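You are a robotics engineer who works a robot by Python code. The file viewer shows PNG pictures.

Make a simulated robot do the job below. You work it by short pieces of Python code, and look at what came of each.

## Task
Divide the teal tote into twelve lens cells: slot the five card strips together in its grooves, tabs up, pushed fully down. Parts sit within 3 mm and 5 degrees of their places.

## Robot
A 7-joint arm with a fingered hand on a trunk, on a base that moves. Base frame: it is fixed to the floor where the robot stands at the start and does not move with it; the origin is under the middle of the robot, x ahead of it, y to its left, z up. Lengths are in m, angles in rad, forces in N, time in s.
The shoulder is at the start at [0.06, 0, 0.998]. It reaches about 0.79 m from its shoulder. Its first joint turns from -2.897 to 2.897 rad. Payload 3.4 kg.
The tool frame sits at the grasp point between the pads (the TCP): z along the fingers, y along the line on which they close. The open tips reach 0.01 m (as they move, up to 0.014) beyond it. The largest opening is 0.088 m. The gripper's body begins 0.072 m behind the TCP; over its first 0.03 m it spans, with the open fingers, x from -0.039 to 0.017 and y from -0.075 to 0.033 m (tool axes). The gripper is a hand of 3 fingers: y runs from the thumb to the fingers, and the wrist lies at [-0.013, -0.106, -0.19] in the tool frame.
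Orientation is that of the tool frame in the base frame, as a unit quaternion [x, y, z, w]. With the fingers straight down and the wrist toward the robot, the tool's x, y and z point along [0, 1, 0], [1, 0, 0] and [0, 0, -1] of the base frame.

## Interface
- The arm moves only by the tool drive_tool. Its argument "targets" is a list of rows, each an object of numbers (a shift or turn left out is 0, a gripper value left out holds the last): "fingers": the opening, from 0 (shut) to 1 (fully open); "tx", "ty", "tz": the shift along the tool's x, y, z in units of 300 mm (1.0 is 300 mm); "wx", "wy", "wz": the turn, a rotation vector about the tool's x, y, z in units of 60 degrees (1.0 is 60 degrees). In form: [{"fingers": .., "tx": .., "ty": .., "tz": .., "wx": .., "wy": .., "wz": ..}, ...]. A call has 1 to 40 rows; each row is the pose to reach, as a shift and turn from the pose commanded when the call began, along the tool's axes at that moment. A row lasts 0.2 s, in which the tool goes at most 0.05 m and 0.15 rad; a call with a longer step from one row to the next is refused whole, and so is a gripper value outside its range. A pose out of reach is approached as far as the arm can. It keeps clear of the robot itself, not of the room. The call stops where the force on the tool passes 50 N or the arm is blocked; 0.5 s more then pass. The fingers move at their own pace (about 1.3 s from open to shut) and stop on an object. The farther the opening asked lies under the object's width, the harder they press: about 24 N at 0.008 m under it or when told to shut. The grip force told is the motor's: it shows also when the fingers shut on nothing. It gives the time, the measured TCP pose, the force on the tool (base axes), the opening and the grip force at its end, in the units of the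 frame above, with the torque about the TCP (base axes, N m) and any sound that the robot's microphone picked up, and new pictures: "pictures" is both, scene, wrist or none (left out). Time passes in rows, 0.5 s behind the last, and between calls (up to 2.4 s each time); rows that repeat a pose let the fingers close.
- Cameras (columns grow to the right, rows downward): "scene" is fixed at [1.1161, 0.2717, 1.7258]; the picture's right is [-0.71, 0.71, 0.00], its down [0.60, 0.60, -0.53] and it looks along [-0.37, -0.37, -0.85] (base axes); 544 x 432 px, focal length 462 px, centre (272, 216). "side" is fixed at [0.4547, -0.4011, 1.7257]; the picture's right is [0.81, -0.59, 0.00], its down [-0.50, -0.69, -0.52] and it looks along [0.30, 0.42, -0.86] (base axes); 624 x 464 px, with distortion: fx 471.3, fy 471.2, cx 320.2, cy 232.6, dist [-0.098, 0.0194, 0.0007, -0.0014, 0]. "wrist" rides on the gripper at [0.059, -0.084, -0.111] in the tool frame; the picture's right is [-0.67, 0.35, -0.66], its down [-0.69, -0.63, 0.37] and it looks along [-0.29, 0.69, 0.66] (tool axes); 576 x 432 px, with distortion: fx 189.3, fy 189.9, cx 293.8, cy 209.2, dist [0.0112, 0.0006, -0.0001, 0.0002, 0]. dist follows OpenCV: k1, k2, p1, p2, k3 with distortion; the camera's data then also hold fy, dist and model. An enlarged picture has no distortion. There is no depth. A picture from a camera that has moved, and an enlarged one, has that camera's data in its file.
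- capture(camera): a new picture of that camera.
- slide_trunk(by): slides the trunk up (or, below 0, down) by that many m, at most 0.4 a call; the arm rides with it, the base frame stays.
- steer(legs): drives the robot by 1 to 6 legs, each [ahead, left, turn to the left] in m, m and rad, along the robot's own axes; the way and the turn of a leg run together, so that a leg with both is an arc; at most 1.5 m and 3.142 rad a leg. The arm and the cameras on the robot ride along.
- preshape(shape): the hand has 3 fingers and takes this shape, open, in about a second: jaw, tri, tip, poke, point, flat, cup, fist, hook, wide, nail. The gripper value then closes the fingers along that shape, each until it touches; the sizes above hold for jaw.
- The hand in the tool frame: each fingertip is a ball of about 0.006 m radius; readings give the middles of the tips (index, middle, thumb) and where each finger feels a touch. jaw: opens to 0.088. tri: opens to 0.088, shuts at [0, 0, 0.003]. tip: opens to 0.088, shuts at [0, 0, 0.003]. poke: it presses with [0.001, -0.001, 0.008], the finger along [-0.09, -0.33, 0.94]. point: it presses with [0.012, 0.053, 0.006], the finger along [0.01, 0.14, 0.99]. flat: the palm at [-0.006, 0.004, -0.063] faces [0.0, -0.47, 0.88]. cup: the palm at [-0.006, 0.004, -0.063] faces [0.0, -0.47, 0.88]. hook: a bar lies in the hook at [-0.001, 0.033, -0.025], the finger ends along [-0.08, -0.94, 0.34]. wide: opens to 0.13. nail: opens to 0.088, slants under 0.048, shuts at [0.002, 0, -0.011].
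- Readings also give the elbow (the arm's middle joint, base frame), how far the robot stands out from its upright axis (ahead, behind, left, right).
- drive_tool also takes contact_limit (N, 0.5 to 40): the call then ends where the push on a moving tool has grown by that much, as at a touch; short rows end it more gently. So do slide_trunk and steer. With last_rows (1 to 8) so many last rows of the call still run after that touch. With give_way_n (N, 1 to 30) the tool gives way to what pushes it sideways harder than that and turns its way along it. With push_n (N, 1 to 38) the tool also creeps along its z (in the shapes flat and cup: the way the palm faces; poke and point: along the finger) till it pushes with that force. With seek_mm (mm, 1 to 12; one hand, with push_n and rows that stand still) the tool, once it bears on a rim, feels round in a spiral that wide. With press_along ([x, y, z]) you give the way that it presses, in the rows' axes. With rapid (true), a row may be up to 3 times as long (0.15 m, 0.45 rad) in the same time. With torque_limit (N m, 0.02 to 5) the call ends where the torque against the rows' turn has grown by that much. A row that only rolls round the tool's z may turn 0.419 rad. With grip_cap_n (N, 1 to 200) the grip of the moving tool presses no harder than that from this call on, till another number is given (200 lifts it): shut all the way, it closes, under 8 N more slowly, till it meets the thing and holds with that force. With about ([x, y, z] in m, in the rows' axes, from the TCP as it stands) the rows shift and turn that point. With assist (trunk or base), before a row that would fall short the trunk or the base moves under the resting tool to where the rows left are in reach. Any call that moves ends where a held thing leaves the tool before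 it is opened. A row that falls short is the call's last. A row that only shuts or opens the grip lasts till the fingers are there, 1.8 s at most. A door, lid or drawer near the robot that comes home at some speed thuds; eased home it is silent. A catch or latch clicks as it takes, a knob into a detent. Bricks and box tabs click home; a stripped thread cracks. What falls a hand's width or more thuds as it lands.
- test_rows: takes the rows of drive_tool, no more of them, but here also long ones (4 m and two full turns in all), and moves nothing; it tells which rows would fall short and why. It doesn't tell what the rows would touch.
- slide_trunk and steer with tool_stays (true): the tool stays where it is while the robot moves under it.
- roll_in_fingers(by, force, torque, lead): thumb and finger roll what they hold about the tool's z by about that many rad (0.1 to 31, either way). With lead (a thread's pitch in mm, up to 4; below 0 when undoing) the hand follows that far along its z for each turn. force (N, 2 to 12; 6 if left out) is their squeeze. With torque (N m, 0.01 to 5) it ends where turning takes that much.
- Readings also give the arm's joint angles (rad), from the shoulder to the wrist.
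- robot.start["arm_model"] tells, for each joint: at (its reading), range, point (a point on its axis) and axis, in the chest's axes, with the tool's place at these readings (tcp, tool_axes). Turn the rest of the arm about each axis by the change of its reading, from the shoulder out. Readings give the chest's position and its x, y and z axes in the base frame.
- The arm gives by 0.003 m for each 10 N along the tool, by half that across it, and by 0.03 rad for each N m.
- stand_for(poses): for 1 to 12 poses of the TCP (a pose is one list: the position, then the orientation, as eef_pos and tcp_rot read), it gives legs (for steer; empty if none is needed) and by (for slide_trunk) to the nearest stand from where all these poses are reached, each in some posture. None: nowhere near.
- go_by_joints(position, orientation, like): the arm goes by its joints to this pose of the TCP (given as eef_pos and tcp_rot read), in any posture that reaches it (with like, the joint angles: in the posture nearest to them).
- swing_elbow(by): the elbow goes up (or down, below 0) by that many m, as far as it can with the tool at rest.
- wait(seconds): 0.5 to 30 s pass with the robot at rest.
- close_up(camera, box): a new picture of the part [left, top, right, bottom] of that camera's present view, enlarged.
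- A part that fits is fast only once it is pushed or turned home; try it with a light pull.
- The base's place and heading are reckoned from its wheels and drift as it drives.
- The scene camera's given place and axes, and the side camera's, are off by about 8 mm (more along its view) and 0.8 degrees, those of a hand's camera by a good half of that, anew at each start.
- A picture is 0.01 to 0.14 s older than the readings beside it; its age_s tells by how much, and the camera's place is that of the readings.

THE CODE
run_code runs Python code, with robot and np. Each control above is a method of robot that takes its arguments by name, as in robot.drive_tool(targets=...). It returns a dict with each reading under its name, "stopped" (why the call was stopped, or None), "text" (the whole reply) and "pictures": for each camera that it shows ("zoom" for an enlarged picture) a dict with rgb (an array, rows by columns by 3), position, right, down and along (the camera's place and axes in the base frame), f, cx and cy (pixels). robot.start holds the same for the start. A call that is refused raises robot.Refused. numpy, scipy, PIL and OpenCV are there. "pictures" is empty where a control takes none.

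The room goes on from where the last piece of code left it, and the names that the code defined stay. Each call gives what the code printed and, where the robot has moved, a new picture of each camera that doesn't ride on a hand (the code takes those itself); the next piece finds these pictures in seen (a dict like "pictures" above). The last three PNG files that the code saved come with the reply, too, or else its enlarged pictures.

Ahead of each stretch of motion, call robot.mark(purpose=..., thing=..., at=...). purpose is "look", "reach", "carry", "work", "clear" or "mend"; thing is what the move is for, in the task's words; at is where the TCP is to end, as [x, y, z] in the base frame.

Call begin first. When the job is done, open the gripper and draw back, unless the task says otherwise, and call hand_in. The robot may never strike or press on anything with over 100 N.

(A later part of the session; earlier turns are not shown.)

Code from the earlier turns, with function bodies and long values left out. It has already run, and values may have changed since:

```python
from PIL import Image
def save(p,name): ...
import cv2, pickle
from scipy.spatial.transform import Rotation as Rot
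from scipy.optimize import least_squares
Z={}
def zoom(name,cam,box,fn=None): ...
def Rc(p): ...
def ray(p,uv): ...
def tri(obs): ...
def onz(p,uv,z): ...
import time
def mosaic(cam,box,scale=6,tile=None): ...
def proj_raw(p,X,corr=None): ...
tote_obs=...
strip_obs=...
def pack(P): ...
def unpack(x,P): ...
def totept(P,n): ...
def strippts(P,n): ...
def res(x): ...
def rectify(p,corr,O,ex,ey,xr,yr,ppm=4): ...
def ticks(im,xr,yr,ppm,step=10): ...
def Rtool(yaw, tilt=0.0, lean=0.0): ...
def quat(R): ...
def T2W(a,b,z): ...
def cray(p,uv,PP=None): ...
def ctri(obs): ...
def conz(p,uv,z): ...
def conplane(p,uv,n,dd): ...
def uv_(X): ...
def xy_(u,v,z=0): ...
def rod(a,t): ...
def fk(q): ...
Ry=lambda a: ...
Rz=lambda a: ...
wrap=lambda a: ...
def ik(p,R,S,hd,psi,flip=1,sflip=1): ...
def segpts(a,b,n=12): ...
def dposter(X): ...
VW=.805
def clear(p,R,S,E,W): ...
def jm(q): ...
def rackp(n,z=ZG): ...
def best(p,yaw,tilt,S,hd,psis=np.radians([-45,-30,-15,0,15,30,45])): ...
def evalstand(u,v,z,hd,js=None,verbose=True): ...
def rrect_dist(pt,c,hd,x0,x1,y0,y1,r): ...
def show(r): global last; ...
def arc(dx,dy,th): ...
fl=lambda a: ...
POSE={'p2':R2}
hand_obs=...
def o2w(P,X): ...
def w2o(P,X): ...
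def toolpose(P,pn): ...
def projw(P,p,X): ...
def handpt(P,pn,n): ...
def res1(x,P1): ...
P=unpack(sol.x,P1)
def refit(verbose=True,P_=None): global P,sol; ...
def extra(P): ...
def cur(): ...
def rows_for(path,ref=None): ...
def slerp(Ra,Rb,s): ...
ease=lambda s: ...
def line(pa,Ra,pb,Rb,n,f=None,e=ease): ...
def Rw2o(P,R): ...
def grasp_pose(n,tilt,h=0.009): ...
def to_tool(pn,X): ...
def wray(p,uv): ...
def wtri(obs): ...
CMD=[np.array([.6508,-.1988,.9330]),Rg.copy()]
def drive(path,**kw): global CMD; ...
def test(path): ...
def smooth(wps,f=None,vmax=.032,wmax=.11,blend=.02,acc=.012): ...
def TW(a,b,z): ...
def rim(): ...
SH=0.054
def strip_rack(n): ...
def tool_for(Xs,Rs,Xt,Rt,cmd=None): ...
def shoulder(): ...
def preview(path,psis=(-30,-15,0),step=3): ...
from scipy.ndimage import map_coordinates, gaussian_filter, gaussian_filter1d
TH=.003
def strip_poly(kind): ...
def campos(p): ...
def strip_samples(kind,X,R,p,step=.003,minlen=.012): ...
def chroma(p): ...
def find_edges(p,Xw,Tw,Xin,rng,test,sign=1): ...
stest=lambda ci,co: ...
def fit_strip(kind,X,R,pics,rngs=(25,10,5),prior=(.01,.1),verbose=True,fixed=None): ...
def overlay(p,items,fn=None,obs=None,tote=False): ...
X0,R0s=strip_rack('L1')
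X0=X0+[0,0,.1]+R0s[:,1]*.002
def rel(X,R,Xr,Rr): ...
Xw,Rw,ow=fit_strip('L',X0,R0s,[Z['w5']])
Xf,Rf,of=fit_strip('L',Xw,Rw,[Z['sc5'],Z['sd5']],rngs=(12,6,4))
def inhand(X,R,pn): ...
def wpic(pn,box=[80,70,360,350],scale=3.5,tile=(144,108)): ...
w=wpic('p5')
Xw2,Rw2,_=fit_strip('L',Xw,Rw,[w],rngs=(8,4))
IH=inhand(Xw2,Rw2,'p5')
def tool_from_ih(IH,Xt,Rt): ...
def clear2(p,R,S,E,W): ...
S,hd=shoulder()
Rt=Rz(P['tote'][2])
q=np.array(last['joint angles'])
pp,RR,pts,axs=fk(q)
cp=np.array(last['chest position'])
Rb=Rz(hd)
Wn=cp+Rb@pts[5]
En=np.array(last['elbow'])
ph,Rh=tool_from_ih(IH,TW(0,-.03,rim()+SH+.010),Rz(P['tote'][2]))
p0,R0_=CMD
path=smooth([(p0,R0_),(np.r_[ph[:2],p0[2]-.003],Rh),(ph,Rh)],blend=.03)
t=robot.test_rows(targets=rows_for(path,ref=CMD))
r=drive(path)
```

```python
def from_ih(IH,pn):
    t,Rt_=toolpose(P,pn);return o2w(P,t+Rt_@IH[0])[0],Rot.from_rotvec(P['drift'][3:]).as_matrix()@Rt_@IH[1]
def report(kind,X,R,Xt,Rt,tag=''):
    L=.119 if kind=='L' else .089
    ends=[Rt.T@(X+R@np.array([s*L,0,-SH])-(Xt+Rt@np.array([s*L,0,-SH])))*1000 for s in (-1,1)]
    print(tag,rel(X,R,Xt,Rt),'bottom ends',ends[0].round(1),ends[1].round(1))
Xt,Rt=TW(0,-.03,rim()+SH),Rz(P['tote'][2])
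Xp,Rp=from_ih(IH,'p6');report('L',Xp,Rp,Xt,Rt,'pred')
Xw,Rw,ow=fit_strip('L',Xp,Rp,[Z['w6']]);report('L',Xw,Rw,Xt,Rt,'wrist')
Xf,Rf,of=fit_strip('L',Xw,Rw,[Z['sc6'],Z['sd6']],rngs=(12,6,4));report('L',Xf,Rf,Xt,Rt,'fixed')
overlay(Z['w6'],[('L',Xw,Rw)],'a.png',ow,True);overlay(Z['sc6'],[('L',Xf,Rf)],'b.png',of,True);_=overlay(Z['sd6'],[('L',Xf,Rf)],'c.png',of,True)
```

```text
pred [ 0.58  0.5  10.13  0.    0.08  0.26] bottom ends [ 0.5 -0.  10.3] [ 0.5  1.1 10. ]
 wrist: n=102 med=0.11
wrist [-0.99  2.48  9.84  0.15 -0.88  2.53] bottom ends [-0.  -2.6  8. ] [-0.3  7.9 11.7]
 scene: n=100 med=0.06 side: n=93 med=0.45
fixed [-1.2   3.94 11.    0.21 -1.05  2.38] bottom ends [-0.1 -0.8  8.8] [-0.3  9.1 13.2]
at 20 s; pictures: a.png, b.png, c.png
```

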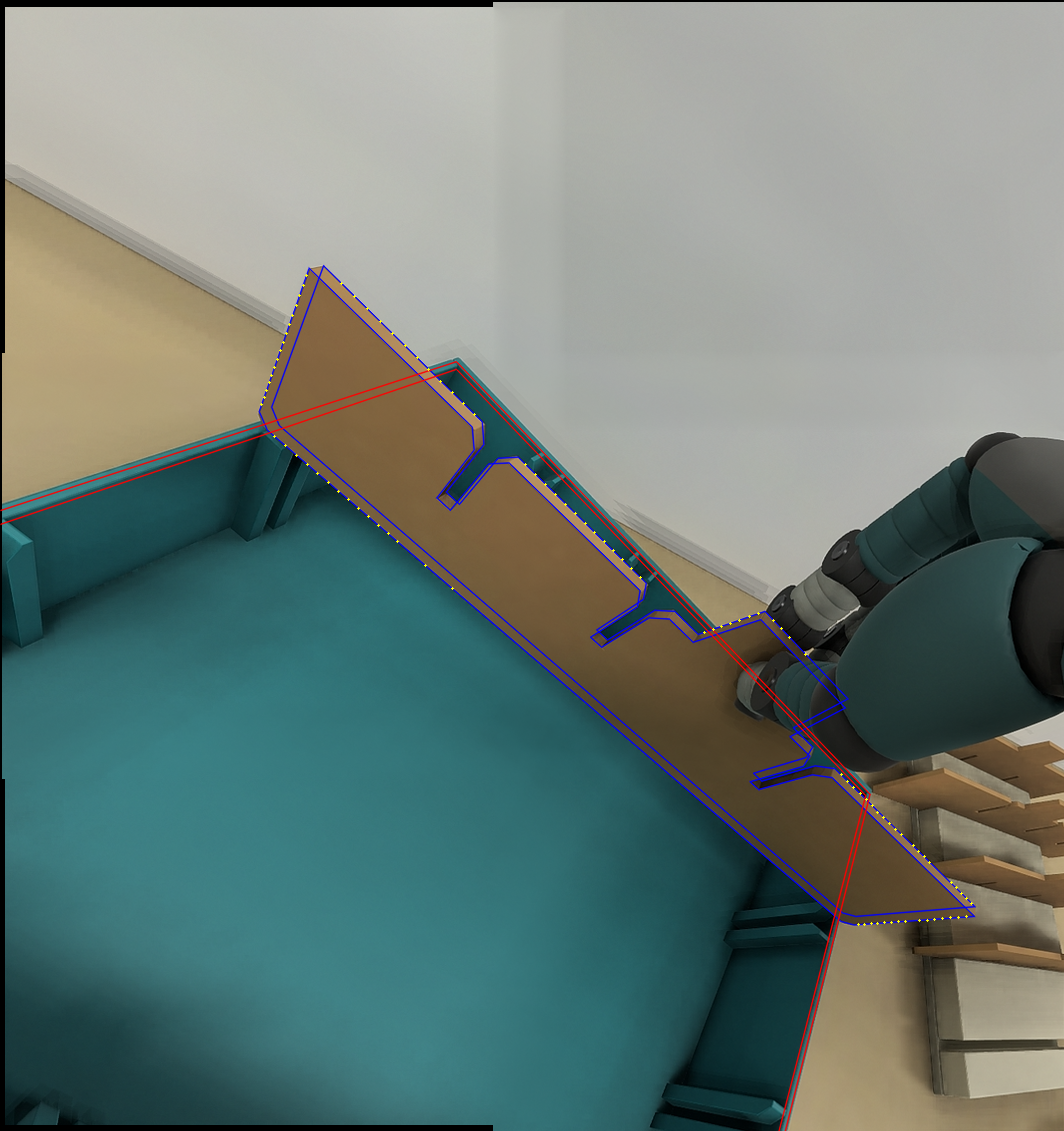

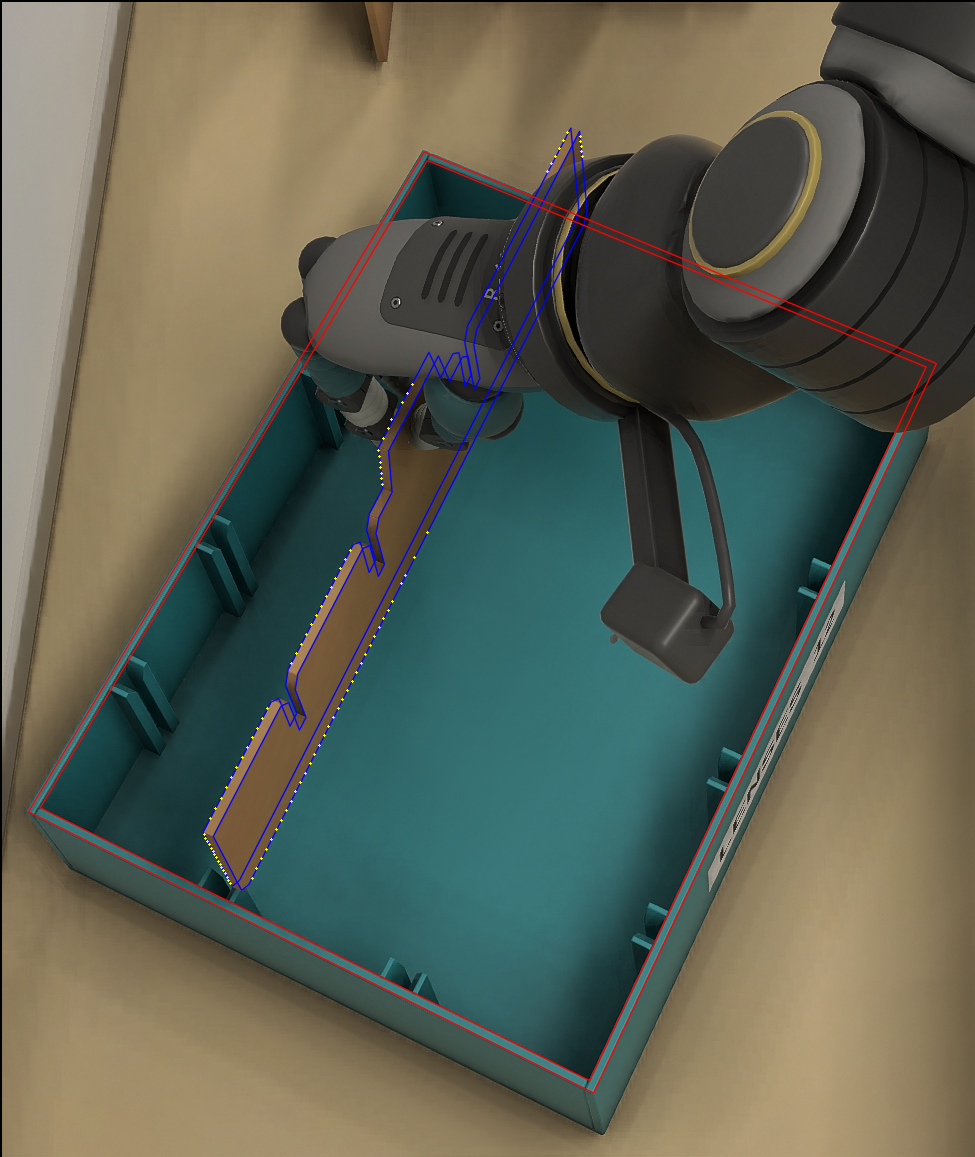

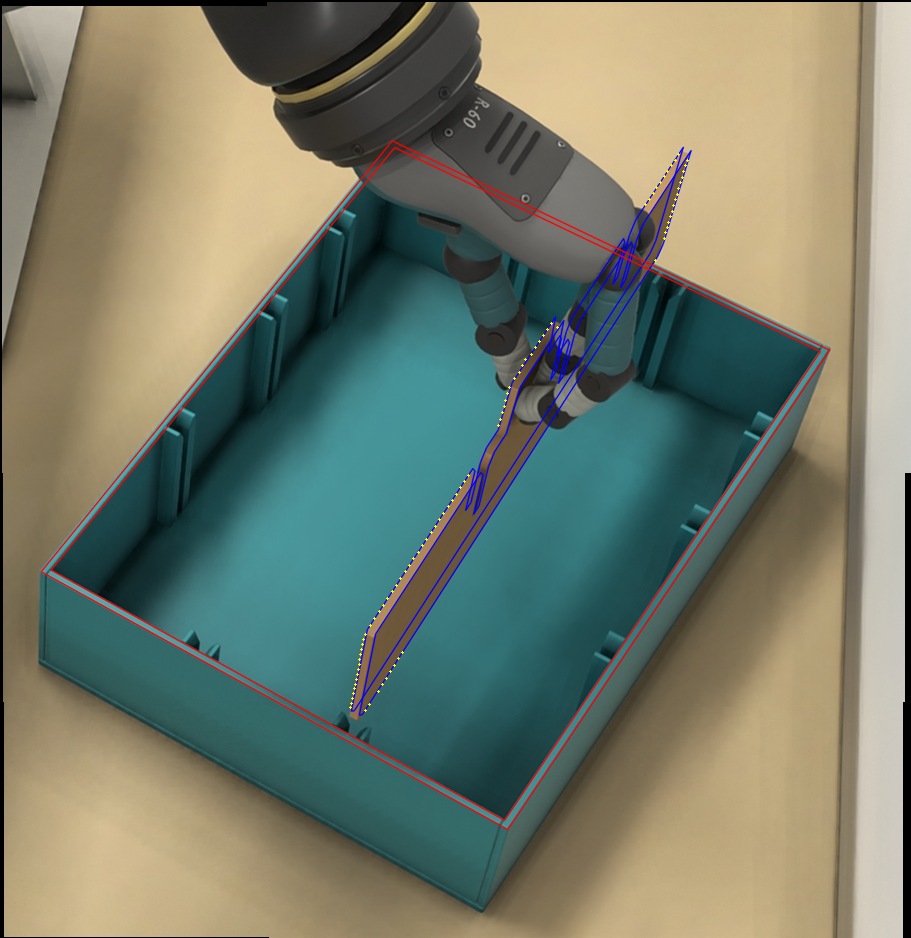

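```python
def tote_samples(p,Tp=None,step=.005):
    x,y,a,z,L,W,H=P['tote'] if Tp is None else Tp;R=Rz(a);c=R.T@(campos(p)-[x,y,z+H/2]);h=np.array([L,W,H])/2;out=[]
    for ax in range(3):
        o=[i for i in range(3) if i!=ax]
        for s1 in (-1,1):
            for s2 in (-1,1):
                f1=s1*c[o[0]]>h[o[0]];f2=s2*c[o[1]]>h[o[1]]
                if f1==f2: continue
                for s in np.arange(-h[ax]+.004,h[ax]-.0039,step):
                    q=np.zeros(3);q[ax]=s/h[ax];q[o[0]]=s1;q[o[1]]=s2;t=np.zeros(3);t[ax]=1
                    qi=q.copy();qi[o[0]]*=1-.002/h[o[0]];qi[o[1]]*=1-.002/h[o[1]];out.append((q,t,qi))
    return [np.array(v) for v in zip(*out)]
def toteX(Tp,Q):
    x,y,a,z,L,W,H=Tp;return np.array([x,y,z+H/2])+(Q*np.array([L,W,H])/2)@Rz(a).T
ttest=lambda ci,co:ci>.12 and -.095<co<.03
def tote_edges(p,rng=8,Tp=None):
    Tp=P['tote'] if Tp is None else Tp
    Q,T,Qi=tote_samples(p,Tp);X=toteX(Tp,Q);o,d=wray(p,(p['cx'],p['cy']));fr=(X-o)@d>.03
    Q,T,Qi,X=Q[fr],T[fr],Qi[fr],X[fr]
    m,n,ok=find_edges(p,X,T@Rz(Tp[2]).T,toteX(Tp,Qi),rng,ttest,sign=-1);return Q[ok],m[ok],n[ok]
def strip_edges(p,kind,X,R,rng):
    sm=strip_samples(kind,X,R,p);Q=np.array([s[0] for s in sm]);T=np.array([s[1] for s in sm])
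    Qin=np.array([np.array(s[0])*[1,-1,1] if s[3] else np.array(s[0])-.002*np.array(s[2]) for s in sm])
    m,n,ok=find_edges(p,X+Q@R.T,T@R.T,X+Qin@R.T,rng,stest);return Q[ok],m[ok],n[ok]
stest=lambda ci,co:(ci>.105 and co<.1 and ci-co>.04) or (ci>.04 and co<-.1)
hand_obs['sc6']={'a':(396,302),'c':(438,224)};hand_obs['sd6']={'a':(561,145),'c':(525,198)};Z['sc6']['pose']='p6';Z['sd6']['pose']='p6'
hand_obs['sc5']={'a':(295,26)};hand_obs['sd5']={'a':(369,173),'c':(351,263)};Z['sc5']['pose']='p5';Z['sd5']['pose']='p5'
tote_obs['w6']={'D':(458,357)};tote_obs['w5']={'A':(223,63)}
strip_obs['w5']={'S2':[None,(417.5,319),(643,509),(589,448.5)],'L2':[None,(430,210),(674,434),(627,379)],'S3':[None,(541.5,239),(719,400),(680,347)]}
strip_obs['w3']['L1']=[None]*4
X5,R5,_=fit_strip('L',Xw2,Rw2,[Z['w5']],rngs=(5,))
HELD={'h5':('L',R5,['w5','sc5','sd5']),'h6':('L',Rw,['w6','sc6','sd6'])}
P['h5']=np.r_[X5,0,0,0];P['h6']=np.r_[Xw,0,0,0];P['p5']=np.zeros(6);P['p6']=np.zeros(6)
TOTEPICS=['sc_T','sd_T','w0_T','w2_R','w5','w6','sc6','sd6']
def heldpose(P,h): return P[h][:3],Rot.from_rotvec(P[h][3:]).as_matrix()@HELD[h][1]
def collect(rng):
    global EO
    EO=[('tote',im)+tote_edges(Z[im],rng) for im in TOTEPICS]
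    for h,(kind,_,ims) in HELD.items():
        for im in ims: EO.append((h,im)+strip_edges(Z[im],kind,*heldpose(P,h),rng))
def edge_res(P):
    out=[]
    for ob,im,Q,m,n in EO:
        if not len(Q): out.append(np.zeros(0));continue
        if ob=='tote': X=toteX(P['tote'],Q)
        else: X0_,R_=heldpose(P,ob);X=X0_+Q@R_.T
        out.append(((projw(P,Z[im],X)-m)*n).sum(1))
    return out
def extra(P): return np.concatenate([[(P['tote'][4]-.245)/.0004,(P['tote'][5]-.185)/.0004]]+[e/1.5 for e in edge_res(P)])
PPRI=np.array([.001,.001,.001,.003,.003,.003])
def res1(x,P1):
    P=unpack(x,P1);r=[]
    for im,d in tote_obs.items():
        r.append(((projw(P,Z[im],np.array([totept(P,n) for n in d]))-np.array(list(d.values())))/2.5).ravel())
    for im,d in strip_obs.items():
        X=[q for n,uvs in d.items() for q,b in zip(strippts(P,n),uvs) if b is not None];U=[b for n,uvs in d.items() for b in uvs if b is not None]
        r.append(((projw(P,Z[im],np.array(X))-np.array(U))/1.0).ravel())
    for im,d in hand_obs.items():
        X=np.vstack([handpt(P,Z[im]['pose'],n) for n in d]);r.append(((projw(P,Z[im],X)-np.array(list(d.values())))/np.array([[1.5 if n in P else 6.] for n in d])).ravel())
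    for c,s in (('scene',1),('side',1),('wrist',.55)): r+=[P[c][:3]/(np.array([.005,.005,.008])*s),P[c][3:]/(.009*s)]
    r.append(P['drift']/[.01,.01,.001,.002,.002,.015])
    for pn in POSE:
        if pn in P: r.append(P[pn]/PPRI)
    return np.concatenate(r)
t=time.time()
for rng in (12,5): collect(rng);refit(False)
for k in P: print(k,P[k])
for (ob,im,Q,m,n),e in zip(EO,edge_res(P)): print(ob,im,len(Q),np.round(np.median(np.abs(e)),2) if len(e) else '',np.round(np.median(e),2) if len(e) else '')
print(time.time()-t)
Xt,Rt=TW(0,-.03,rim()+SH),Rz(P['tote'][2]);X6,R6=heldpose(P,'h6');report('L',X6,R6,Xt,Rt,'all')
overlay(Z['w6'],[('L',X6,R6)],'a.png',None,True);overlay(Z['sc6'],[('L',X6,R6)],'b.png',None,True);_=overlay(Z['sd6'],[('L',X6,R6)],'c.png',None,True)
```

```text
wrist: n=151 med=0.06
scene [ 0.0021  0.0023  0.0052  0.0019  0.0193 -0.0105]
side [ 0.0004 -0.0034 -0.0063 -0.0023 -0.002  -0.0077]
wrist [ 0.0032  0.0007  0.0038  0.0036 -0.0023  0.0073]
tote [0.9473 0.0002 0.3436 0.8624 0.2449 0.185  0.0595]
sdim [0.238  0.1782 0.9219 0.0219 0.0319]
tabL [-0.0076]
L1 [ 0.6644 -0.1857  0.7534  0.0001]
S1 [ 0.6915 -0.2149  0.7537 -0.0056]
S2 [ 0.719  -0.2441  0.7532 -0.0006]
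L2 [ 0.7463 -0.2733  0.7537 -0.0054]
S3 [ 0.7736 -0.3022  0.7535 -0.0038]
drift [0.0055 0.0083 0.0013 0.0004 0.0001 0.0122]
p2 [ 0.0005 -0.0004 -0.0002 -0.0009 -0.0016  0.0008]
a [ 0.0055  0.0007 -0.0961]
c [-0.0193  0.0003 -0.095 ]
p3 [-0.0003  0.0007  0.0008  0.0045 -0.0086  0.0041]
h5 [ 0.6624 -0.1825  1.0237  0.0001 -0.003  -0.0057]
h6 [ 0.9547 -0.025   0.9844 -0.0022  0.0009 -0.0059]
p5 [ 0.0004 -0.0004  0.0007  0.0015  0.0041 -0.0037]
p6 [-0.0005  0.0002 -0.0001 -0.0016  0.0028 -0.0019]
tote sc_T 169 0.12 -0.06
tote sd_T 171 0.22 0.1
tote w0_T 187 0.21 -0.18
tote w2_R 19 0.14 0.05
tote w5 19 0.37 -0.36
tote w6 55 0.16 -0.07
tote sc6 115 0.13 -0.1
tote sd6 145 0.24 0.16
h5 w5 150 0.32 -0.26
h5 sc5 125 0.23 0.07
h5 sd5 133 0.18 -0.01
h6 w6 165 0.1 0.07
h6 sc6 114 0.06 0.01
h6 sd6 137 0.14 0.08
22.316946029663086
all [-1.48  3.77  8.45  0.05 -0.79  2.34] bottom ends [-0.6 -1.   6.8] [-0.8  8.7 10.1]
at 20 s; pictures: a.png, b.png, c.png
```

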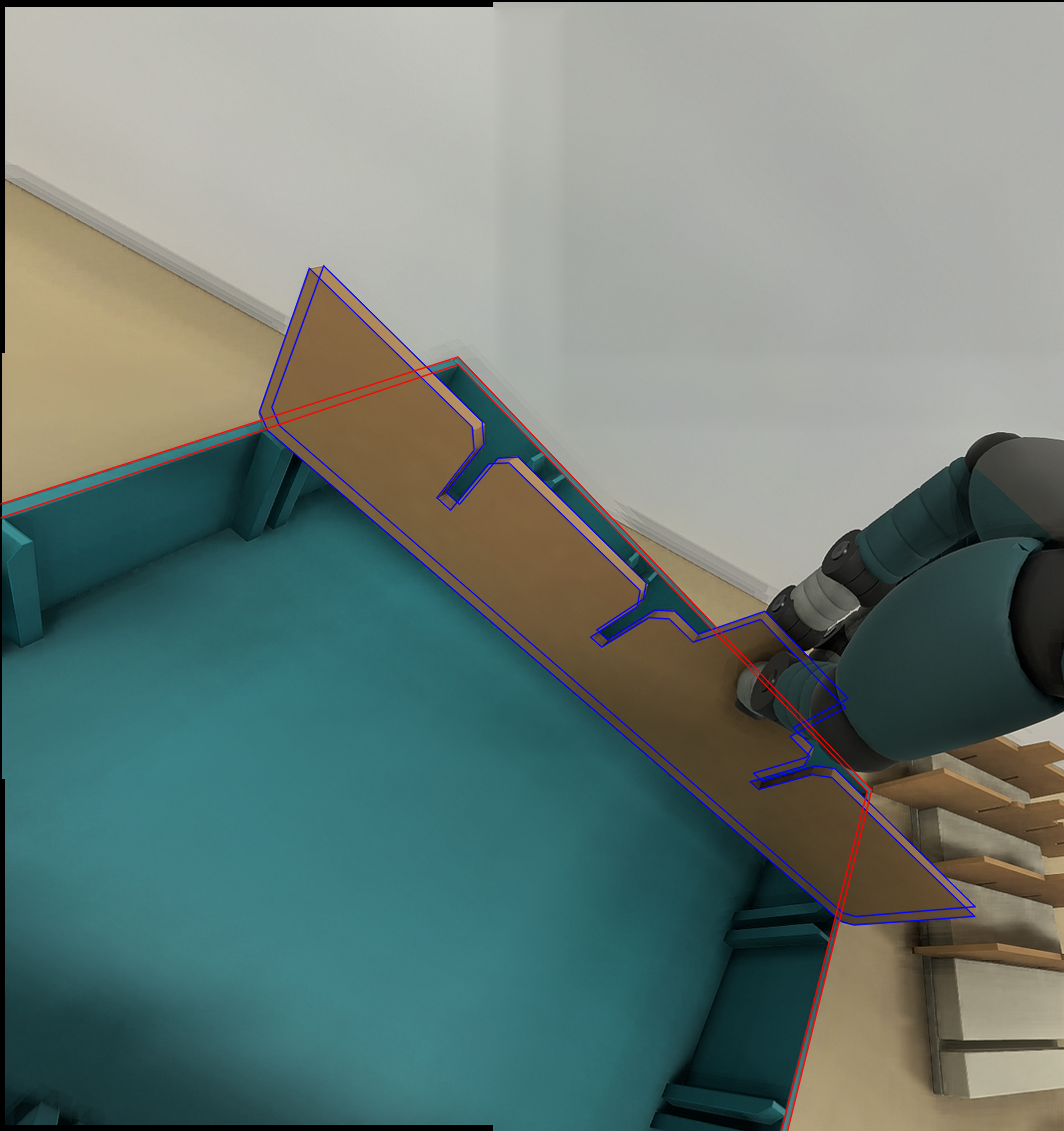

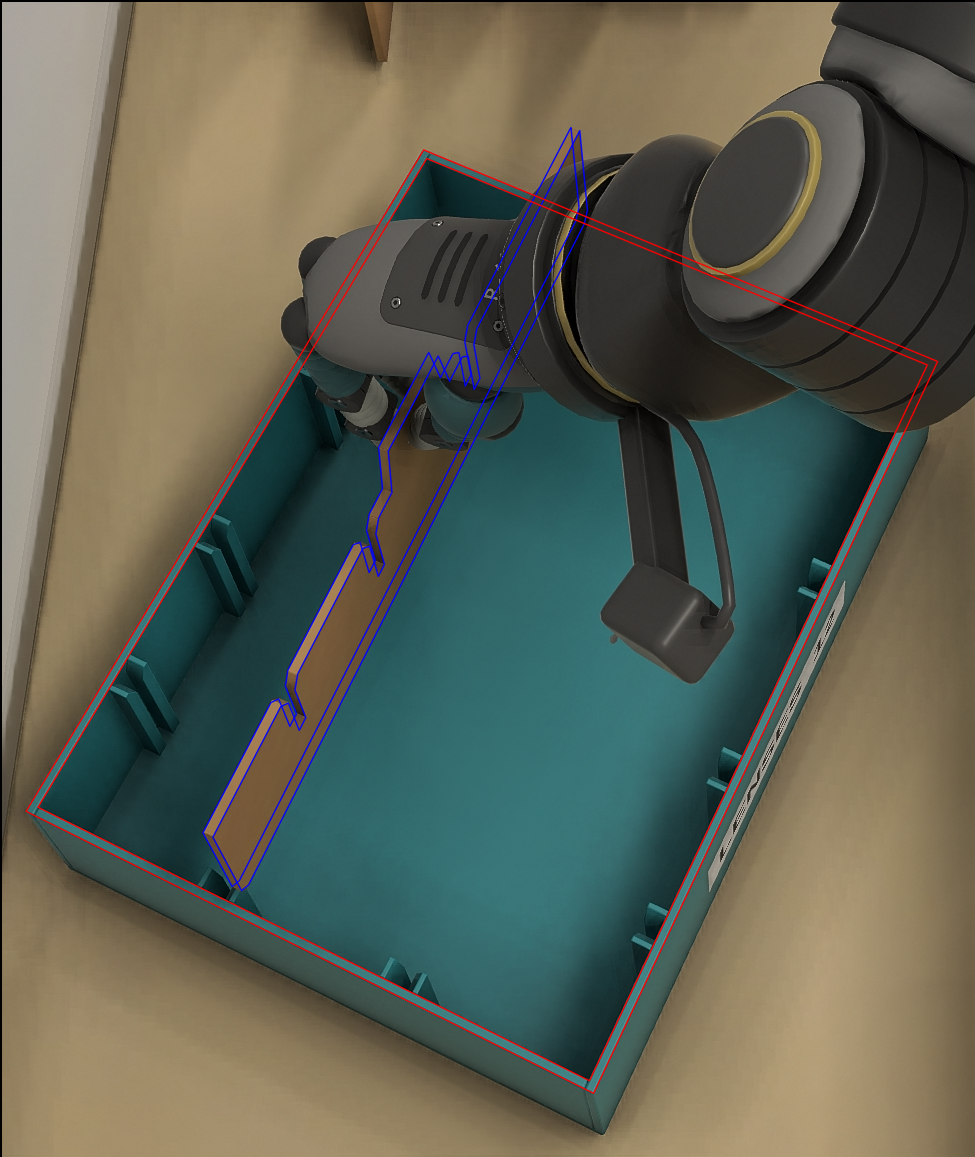

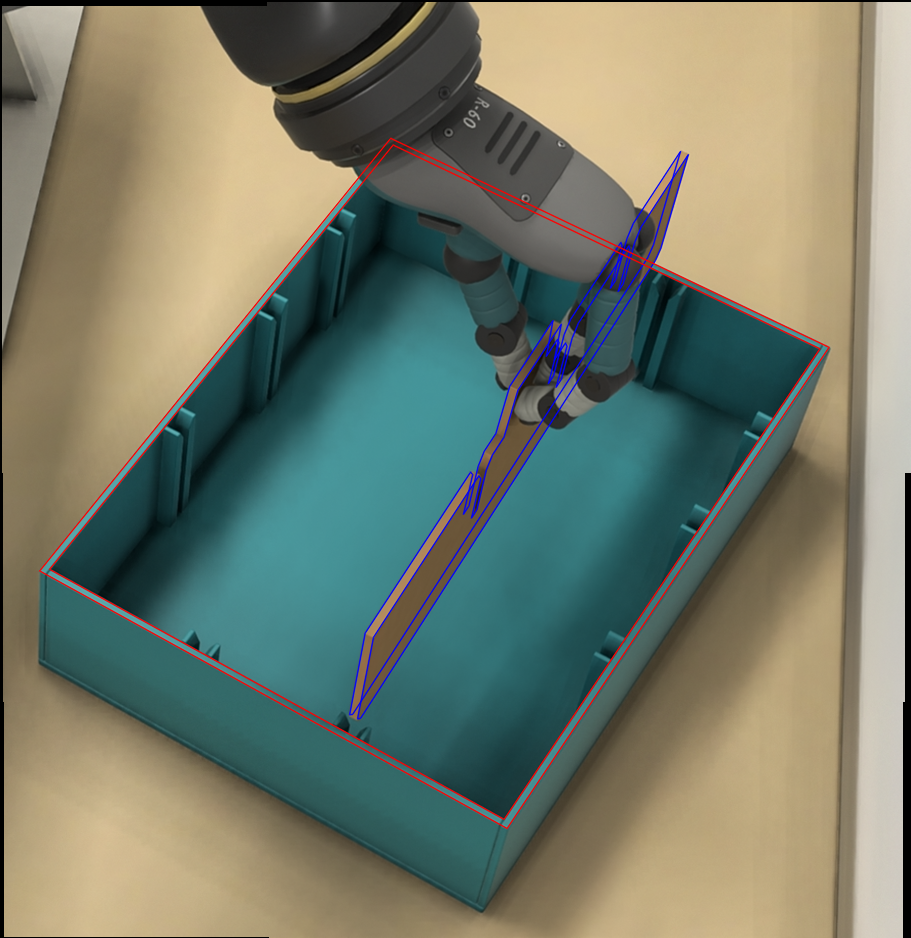

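```python
NP=[6]
def measure(kind,X,R,Xt=None,Rt=None,wrist=True,fixed=True,rngs=(25,8,4),show_='wss',tote=True,boxes=None):
    """pictures + joint fit of strip, tote (x,y,yaw) and the hand's pose error"""
    NP[0]+=1;pn=f'p{NP[0]}';POSE[pn]=last;P[pn]=np.zeros(6);pics=[]
    b=boxes or ([158,205,320,398],[322,110,470,264])
    if wrist: pics.append(wpic(pn,box=[20,20,380,400],scale=3,tile=(192,144)))
    if fixed: pics+=[mosaic('scene',b[0]),mosaic('side',b[1])]
    T0=P['tote'].copy();X0,R0_=X.copy(),R.copy()
    for rng in rngs:
        eo=[('s',p)+strip_edges(p,kind,X,R,rng) for p in pics]+([('t',p)+tote_edges(p,min(rng,14)) for p in pics] if tote else [])
        Tb=P['tote'].copy();eb=P[pn].copy()
        def f(x,parts=False):
            Pn=dict(P);Pn[pn]=eb+x[6:12];T=Tb.copy();T[:3]+=x[12:15];Xn=X+x[:3];Rn=Rot.from_rotvec(x[3:6]).as_matrix()@R
            r=[((projw(Pn,p,Xn+Q@Rn.T if o=='s' else toteX(T,Q))-m)*n).sum(1) if len(Q) else np.zeros(0) for o,p,Q,m,n in eo]
            if parts: return r
            return np.concatenate(r+[(Xn-X0)/.01,Rot.from_matrix(Rn@R0_.T).as_rotvec()/.1,Pn[pn]/PPRI,(T[:3]-T0[:3])/[.003,.003,.02]])
        s=least_squares(f,np.zeros(15),x_scale=.01,loss='cauchy',f_scale=max(1.,rng/5));parts=f(s.x,True)
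        X=X+s.x[:3];R=Rot.from_rotvec(s.x[3:6]).as_matrix()@R;P[pn]=eb+s.x[6:12];P['tote']=Tb.copy();P['tote'][:3]+=s.x[12:15]
    print(' '.join(f"{o}:{p['cam']} {len(Q)}/{np.median(np.abs(e)) if len(e) else 0:.2f}" for (o,p,Q,m,n),e in zip(eo,parts)))
    print('tote moved',((P['tote']-T0)[:3]*[1000,1000,57.3]).round(2),'pose err',P[pn])
    ih=inhand(X,R,pn);print('in hand',ih[0],np.degrees(Rot.from_matrix(ih[1]@np.diag([1,-1,-1])).as_rotvec()).round(2))
    for p,fn in zip(pics,('a.png','b.png','c.png')): overlay(p,[(kind,X,R)],fn,None,True)
    global PICS,PN;PICS=pics;PN=pn
    return X,R
def slot(a,b,dz,turn=0.): return TW(a,b,rim()+SH+dz),Rz(P['tote'][2]+turn)
print('in hand p5',np.degrees(Rot.from_matrix(inhand(*heldpose(P,'h5'),'p5')[1]@np.diag([1,-1,-1])).as_rotvec()).round(2),'p6',inhand(X6,R6,'p6')[0],np.degrees(Rot.from_matrix(inhand(X6,R6,'p6')[1]@np.diag([1,-1,-1])).as_rotvec()).round(2))
Xt,Rt=slot(0,-.03,.003)
ph,Rh=tool_for(X6,R6,Xt,Rt)
r=drive(line(*CMD,ph,Rh,4)+[(ph,Rh,None)]);print(r['fingertips'])
X7,R7=measure('L',Xt,Rt);report('L',X7,R7,*slot(0,-.03,0))
```

```text
in hand p5 [6.99 1.53 2.9 ] p6 [ 0.0081 -0.0025  0.0113] [7.34 2.46 0.82]
t 20.8 stop None pos [ 0.9441 -0.043   0.9898] rot [ 0.984  0.169 -0.01   0.063] F [ 0.1 -1.3  0.4] T [-0.02 -0.01 -0.03] w 0.0001 gf 23.9
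  q [ 0.106  0.908  0.784  1.302 -1.47   1.223  1.714] elbow [0.5996 0.0388 1.2554] chest [0.3573 0.184  1.1147] base [ 0.3571  0.1826 -0.536 ]
   {'touch': [[0.0054, 0.0, 0.0035], [-0.0103, 0.0, 0.0016], [-0.002, -0.0036, 0.002]], "joints allow a turn about the tool's z of": [0.698, -2.269]}
  err mm [-0.5743  2.0739  0.2851] rad [ 0.0061  0.0039 -0.0027]
[[0.0056, 0.0027, 0.0026], [-0.0098, 0.0023, 0.0018], [-0.0015, -0.0063, 0.0012]]
s:wrist 160/0.07 s:scene 119/0.21 s:side 135/0.09 t:wrist 54/0.10 t:scene 117/0.16 t:side 145/0.18
tote moved [0.04 0.01 0.01] pose err [-0.0012 -0.0017 -0.0003 -0.0019  0.0005  0.0017]
in hand [ 0.0098 -0.0027  0.0109] [ 7.4   2.78 -1.45]
 [-0.12  0.44  3.28  0.44 -0.27  2.05] bottom ends [ 0.2 -3.4  2.7] [0.1 5.1 3.9]
at 21 s; pictures: scene, side, a.png, b.png, c.png
```

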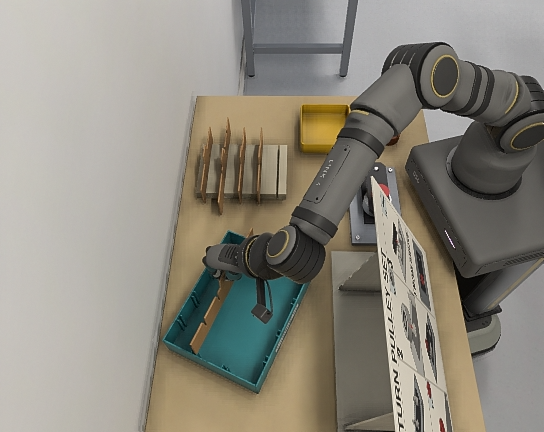

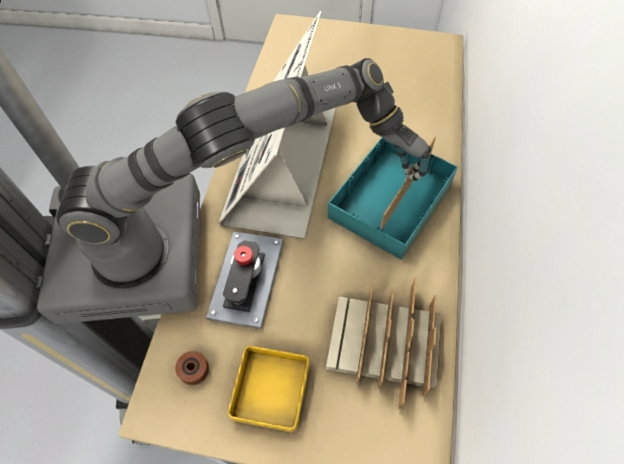

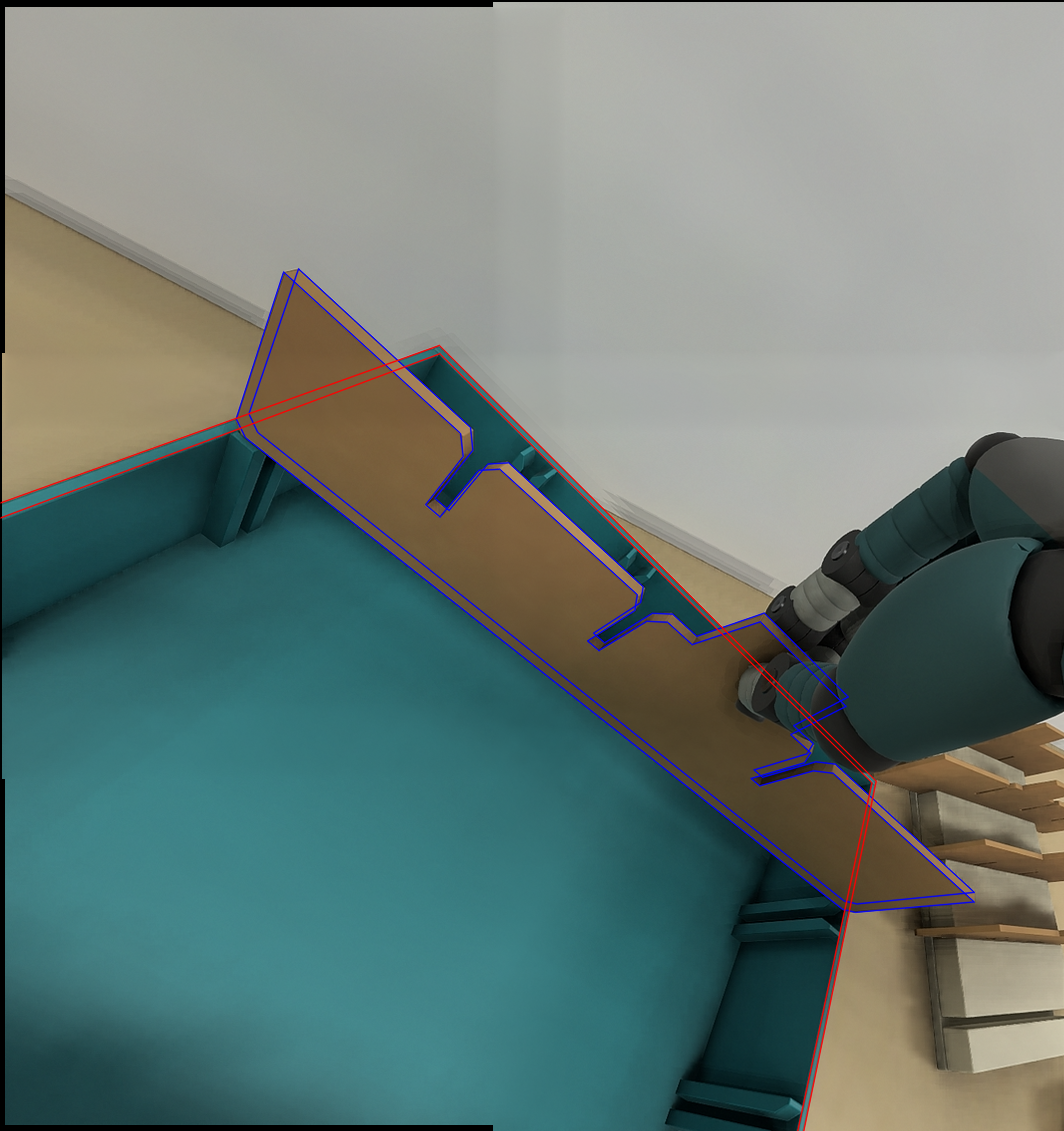

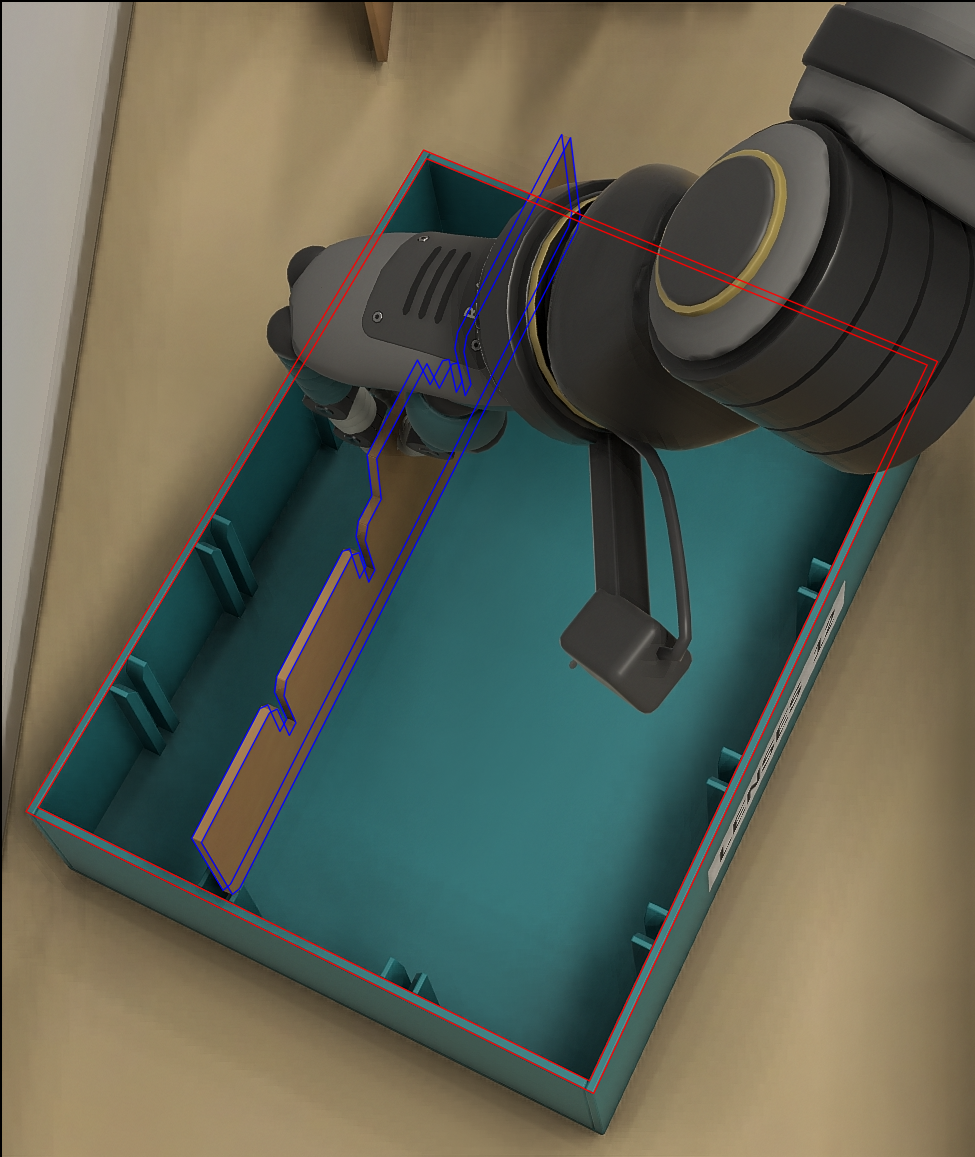

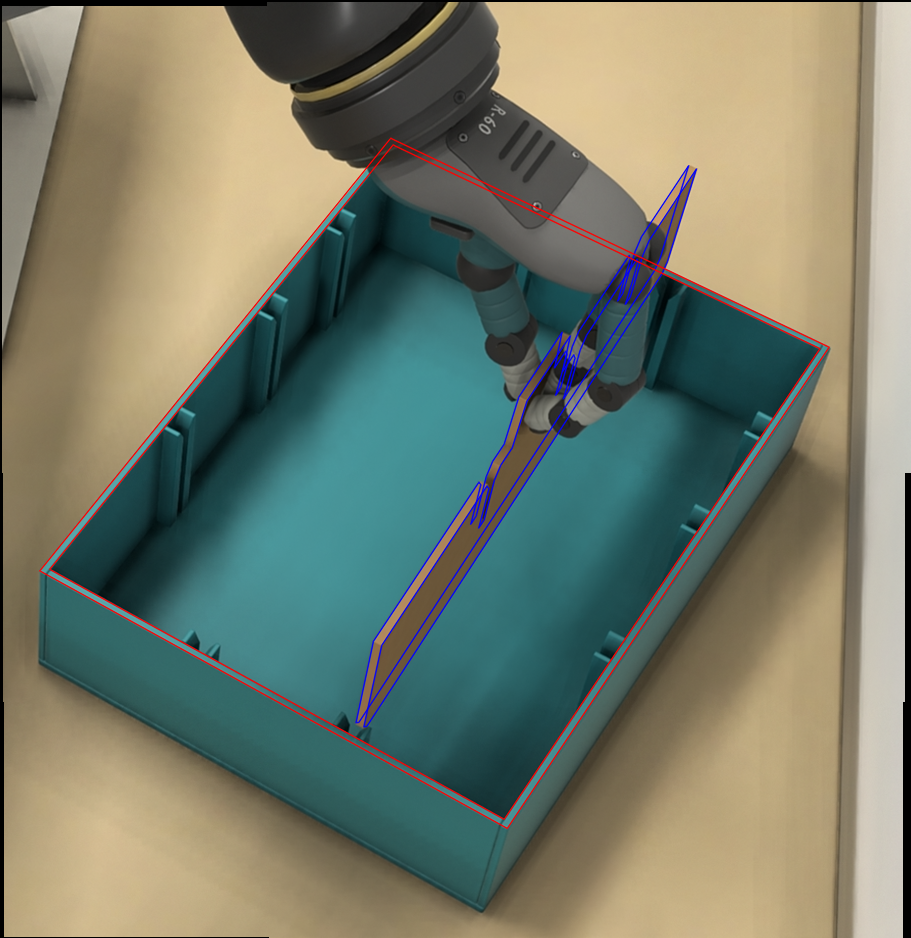

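```python
for i in range(2):
    r=robot.wait(seconds=0.5);show(r);print(r['fingertips'])
    X7,R7=measure('L',X7,R7,fixed=False);report('L',X7,R7,*slot(0,-.03,0))
```

```text
t 21.3 stop None pos [ 0.9438 -0.0431  0.9895] rot [ 0.983  0.17  -0.009  0.064] F [-0.3  0.6 -0.3] T [-0.02 -0.01  0.  ] w 0.0001 gf 24.2
  q [ 0.106  0.908  0.782  1.306 -1.471  1.222  1.716] elbow [0.5995 0.0393 1.255 ] chest [0.3572 0.184  1.1147] base [ 0.3571  0.1826 -0.536 ]
   {'mean force': [-0.03, 0.11, 0.01], 'touch': [[0.0049, 0.0, 0.0021], [-0.0099, -0.0002, 0.0023], [-0.0017, -0.0034, 0.0022]]}
[[0.0056, 0.0027, 0.0026], [-0.0098, 0.0023, 0.0018], [-0.0015, -0.0063, 0.0012]]
s:wrist 160/0.08 t:wrist 54/0.03
tote moved [ 1.23  1.47 -0.04] pose err [-0.0001 -0.0001 -0.0003 -0.0007  0.0004  0.0001]
in hand [ 0.0097 -0.0027  0.0109] [ 7.47  2.71 -1.34]
 [-0.58  0.54  3.    0.44 -0.32  2.03] bottom ends [-0.2 -3.3  2.3] [-0.4  5.2  3.7]
t 21.8 stop None pos [ 0.9438 -0.0431  0.9896] rot [ 0.983  0.17  -0.009  0.064] F [-0.1  0.1 -0.5] T [0.01 0.   0.  ] w 0.0001 gf 23.5
  q [ 0.106  0.908  0.782  1.306 -1.471  1.222  1.716] elbow [0.5995 0.0393 1.255 ] chest [0.3572 0.184  1.1147] base [ 0.3571  0.1826 -0.536 ]
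   {'mean force': [0.44, -0.09, -0.32], 'touch': [[0.0049, -0.0001, 0.0031], [-0.0101, -0.0001, 0.002], [-0.0006, -0.0029, 0.003]]}
[[0.0056, 0.0027, 0.0026], [-0.0098, 0.0023, 0.0018], [-0.0015, -0.0063, 0.0012]]
s:wrist 158/0.08 t:wrist 54/0.03
tote moved [ 0.15  0.21 -0.01] pose err [-0.     -0.     -0.0002 -0.0005  0.0002  0.    ]
in hand [ 0.0098 -0.0028  0.011 ] [ 7.47  2.72 -1.34]
 [-0.6   0.55  3.04  0.44 -0.34  2.04] bottom ends [-0.2 -3.3  2.3] [-0.4  5.2  3.8]
at 22 s; pictures: scene, side, a.png
```

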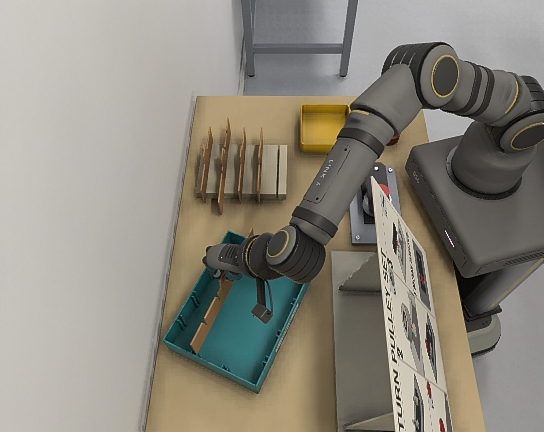

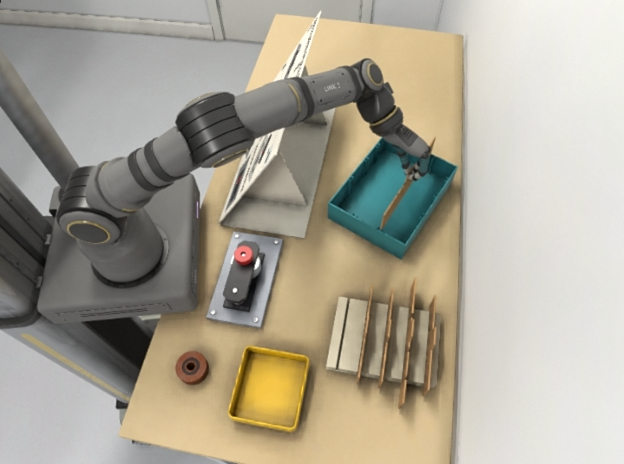

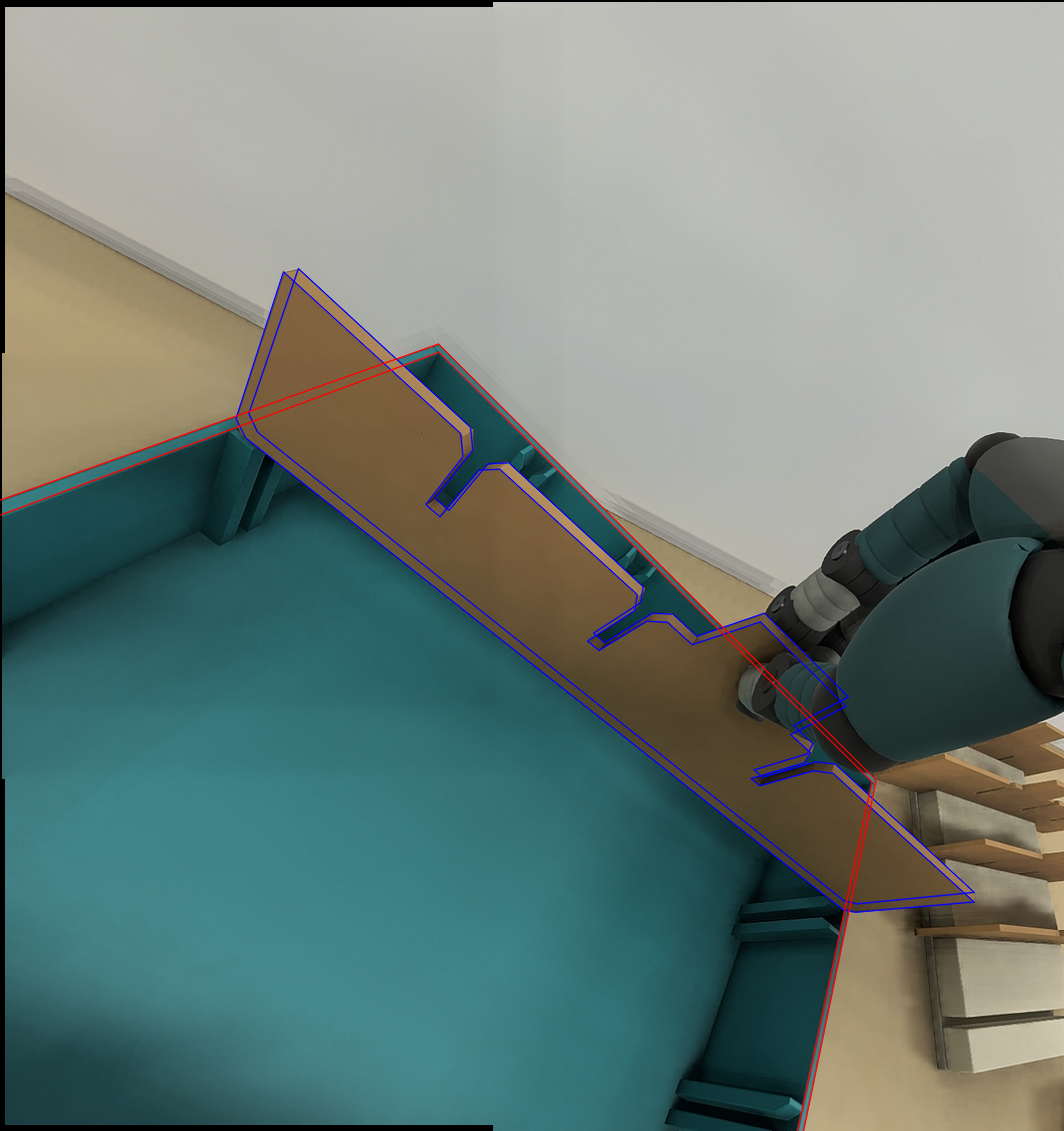

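```python
rX,rR=Rz(P['tote'][2]).T@(X7-TW(0,0,0)),Rz(P['tote'][2]).T@R7
P['tote'][:3]=[0.94734,0.00021,0.34375]
X7,R7=TW(0,0,0)+Rz(P['tote'][2])@rX,Rz(P['tote'][2])@rR
report('L',X7,R7,*slot(0,-.03,0))
Xt,Rt=slot(0,-.03,.0005)
ph,Rh=tool_for(X7,R7,Xt,Rt)
r=drive(line(*CMD,ph,Rh,4)+[(ph,Rh,None)]);print(r['fingertips'])
X8,R8=measure('L',Xt,Rt);report('L',X8,R8,*slot(0,-.03,0))
```

```text
[-0.6   0.55  3.04  0.44 -0.34  2.04] bottom ends [-0.2 -3.3  2.3] [-0.4  5.2  3.8]
t 22.9 stop None pos [ 0.9458 -0.0434  0.987 ] rot [ 0.985  0.156 -0.012  0.072] F [ 0.3 -0.3 -0.4] T [-0.02 -0.01  0.02] w 0.0001 gf 24.4
  q [ 0.082  0.922  0.766  1.281 -1.477  1.248  1.737] elbow [0.6025 0.0426 1.2506] chest [0.3572 0.184  1.1147] base [ 0.3571  0.1826 -0.536 ]
   {'touch': [[0.0047, -0.0001, 0.0035], [-0.01, 0.0003, 0.0014], [-0.0012, -0.0032, 0.0014]], "joints allow a turn about the tool's z of": [0.698, -2.269]}
  err mm [ 0.5075  1.6687 -0.0342] rad [-0.0031 -0.      0.007 ]
[[0.0056, 0.0027, 0.0026], [-0.0098, 0.0023, 0.0018], [-0.0015, -0.0063, 0.0012]]
s:wrist 162/0.09 s:scene 123/0.08 s:side 139/0.11 t:wrist 52/0.17 t:scene 114/0.13 t:side 141/0.21
tote moved [ 0.01 -0.03 -0.  ] pose err [-0.0004 -0.0021  0.0005 -0.0009  0.0005  0.0018]
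in hand [ 0.0079 -0.0036  0.0109] [ 7.62  2.84 -1.37]
 [ 0.1  -0.6   1.15 -0.31 -0.05  0.5 ] bottom ends [ 0.1 -1.9  1. ] [0.1 0.1 1.2]
at 23 s; pictures: scene, side, a.png, b.png, c.png
```

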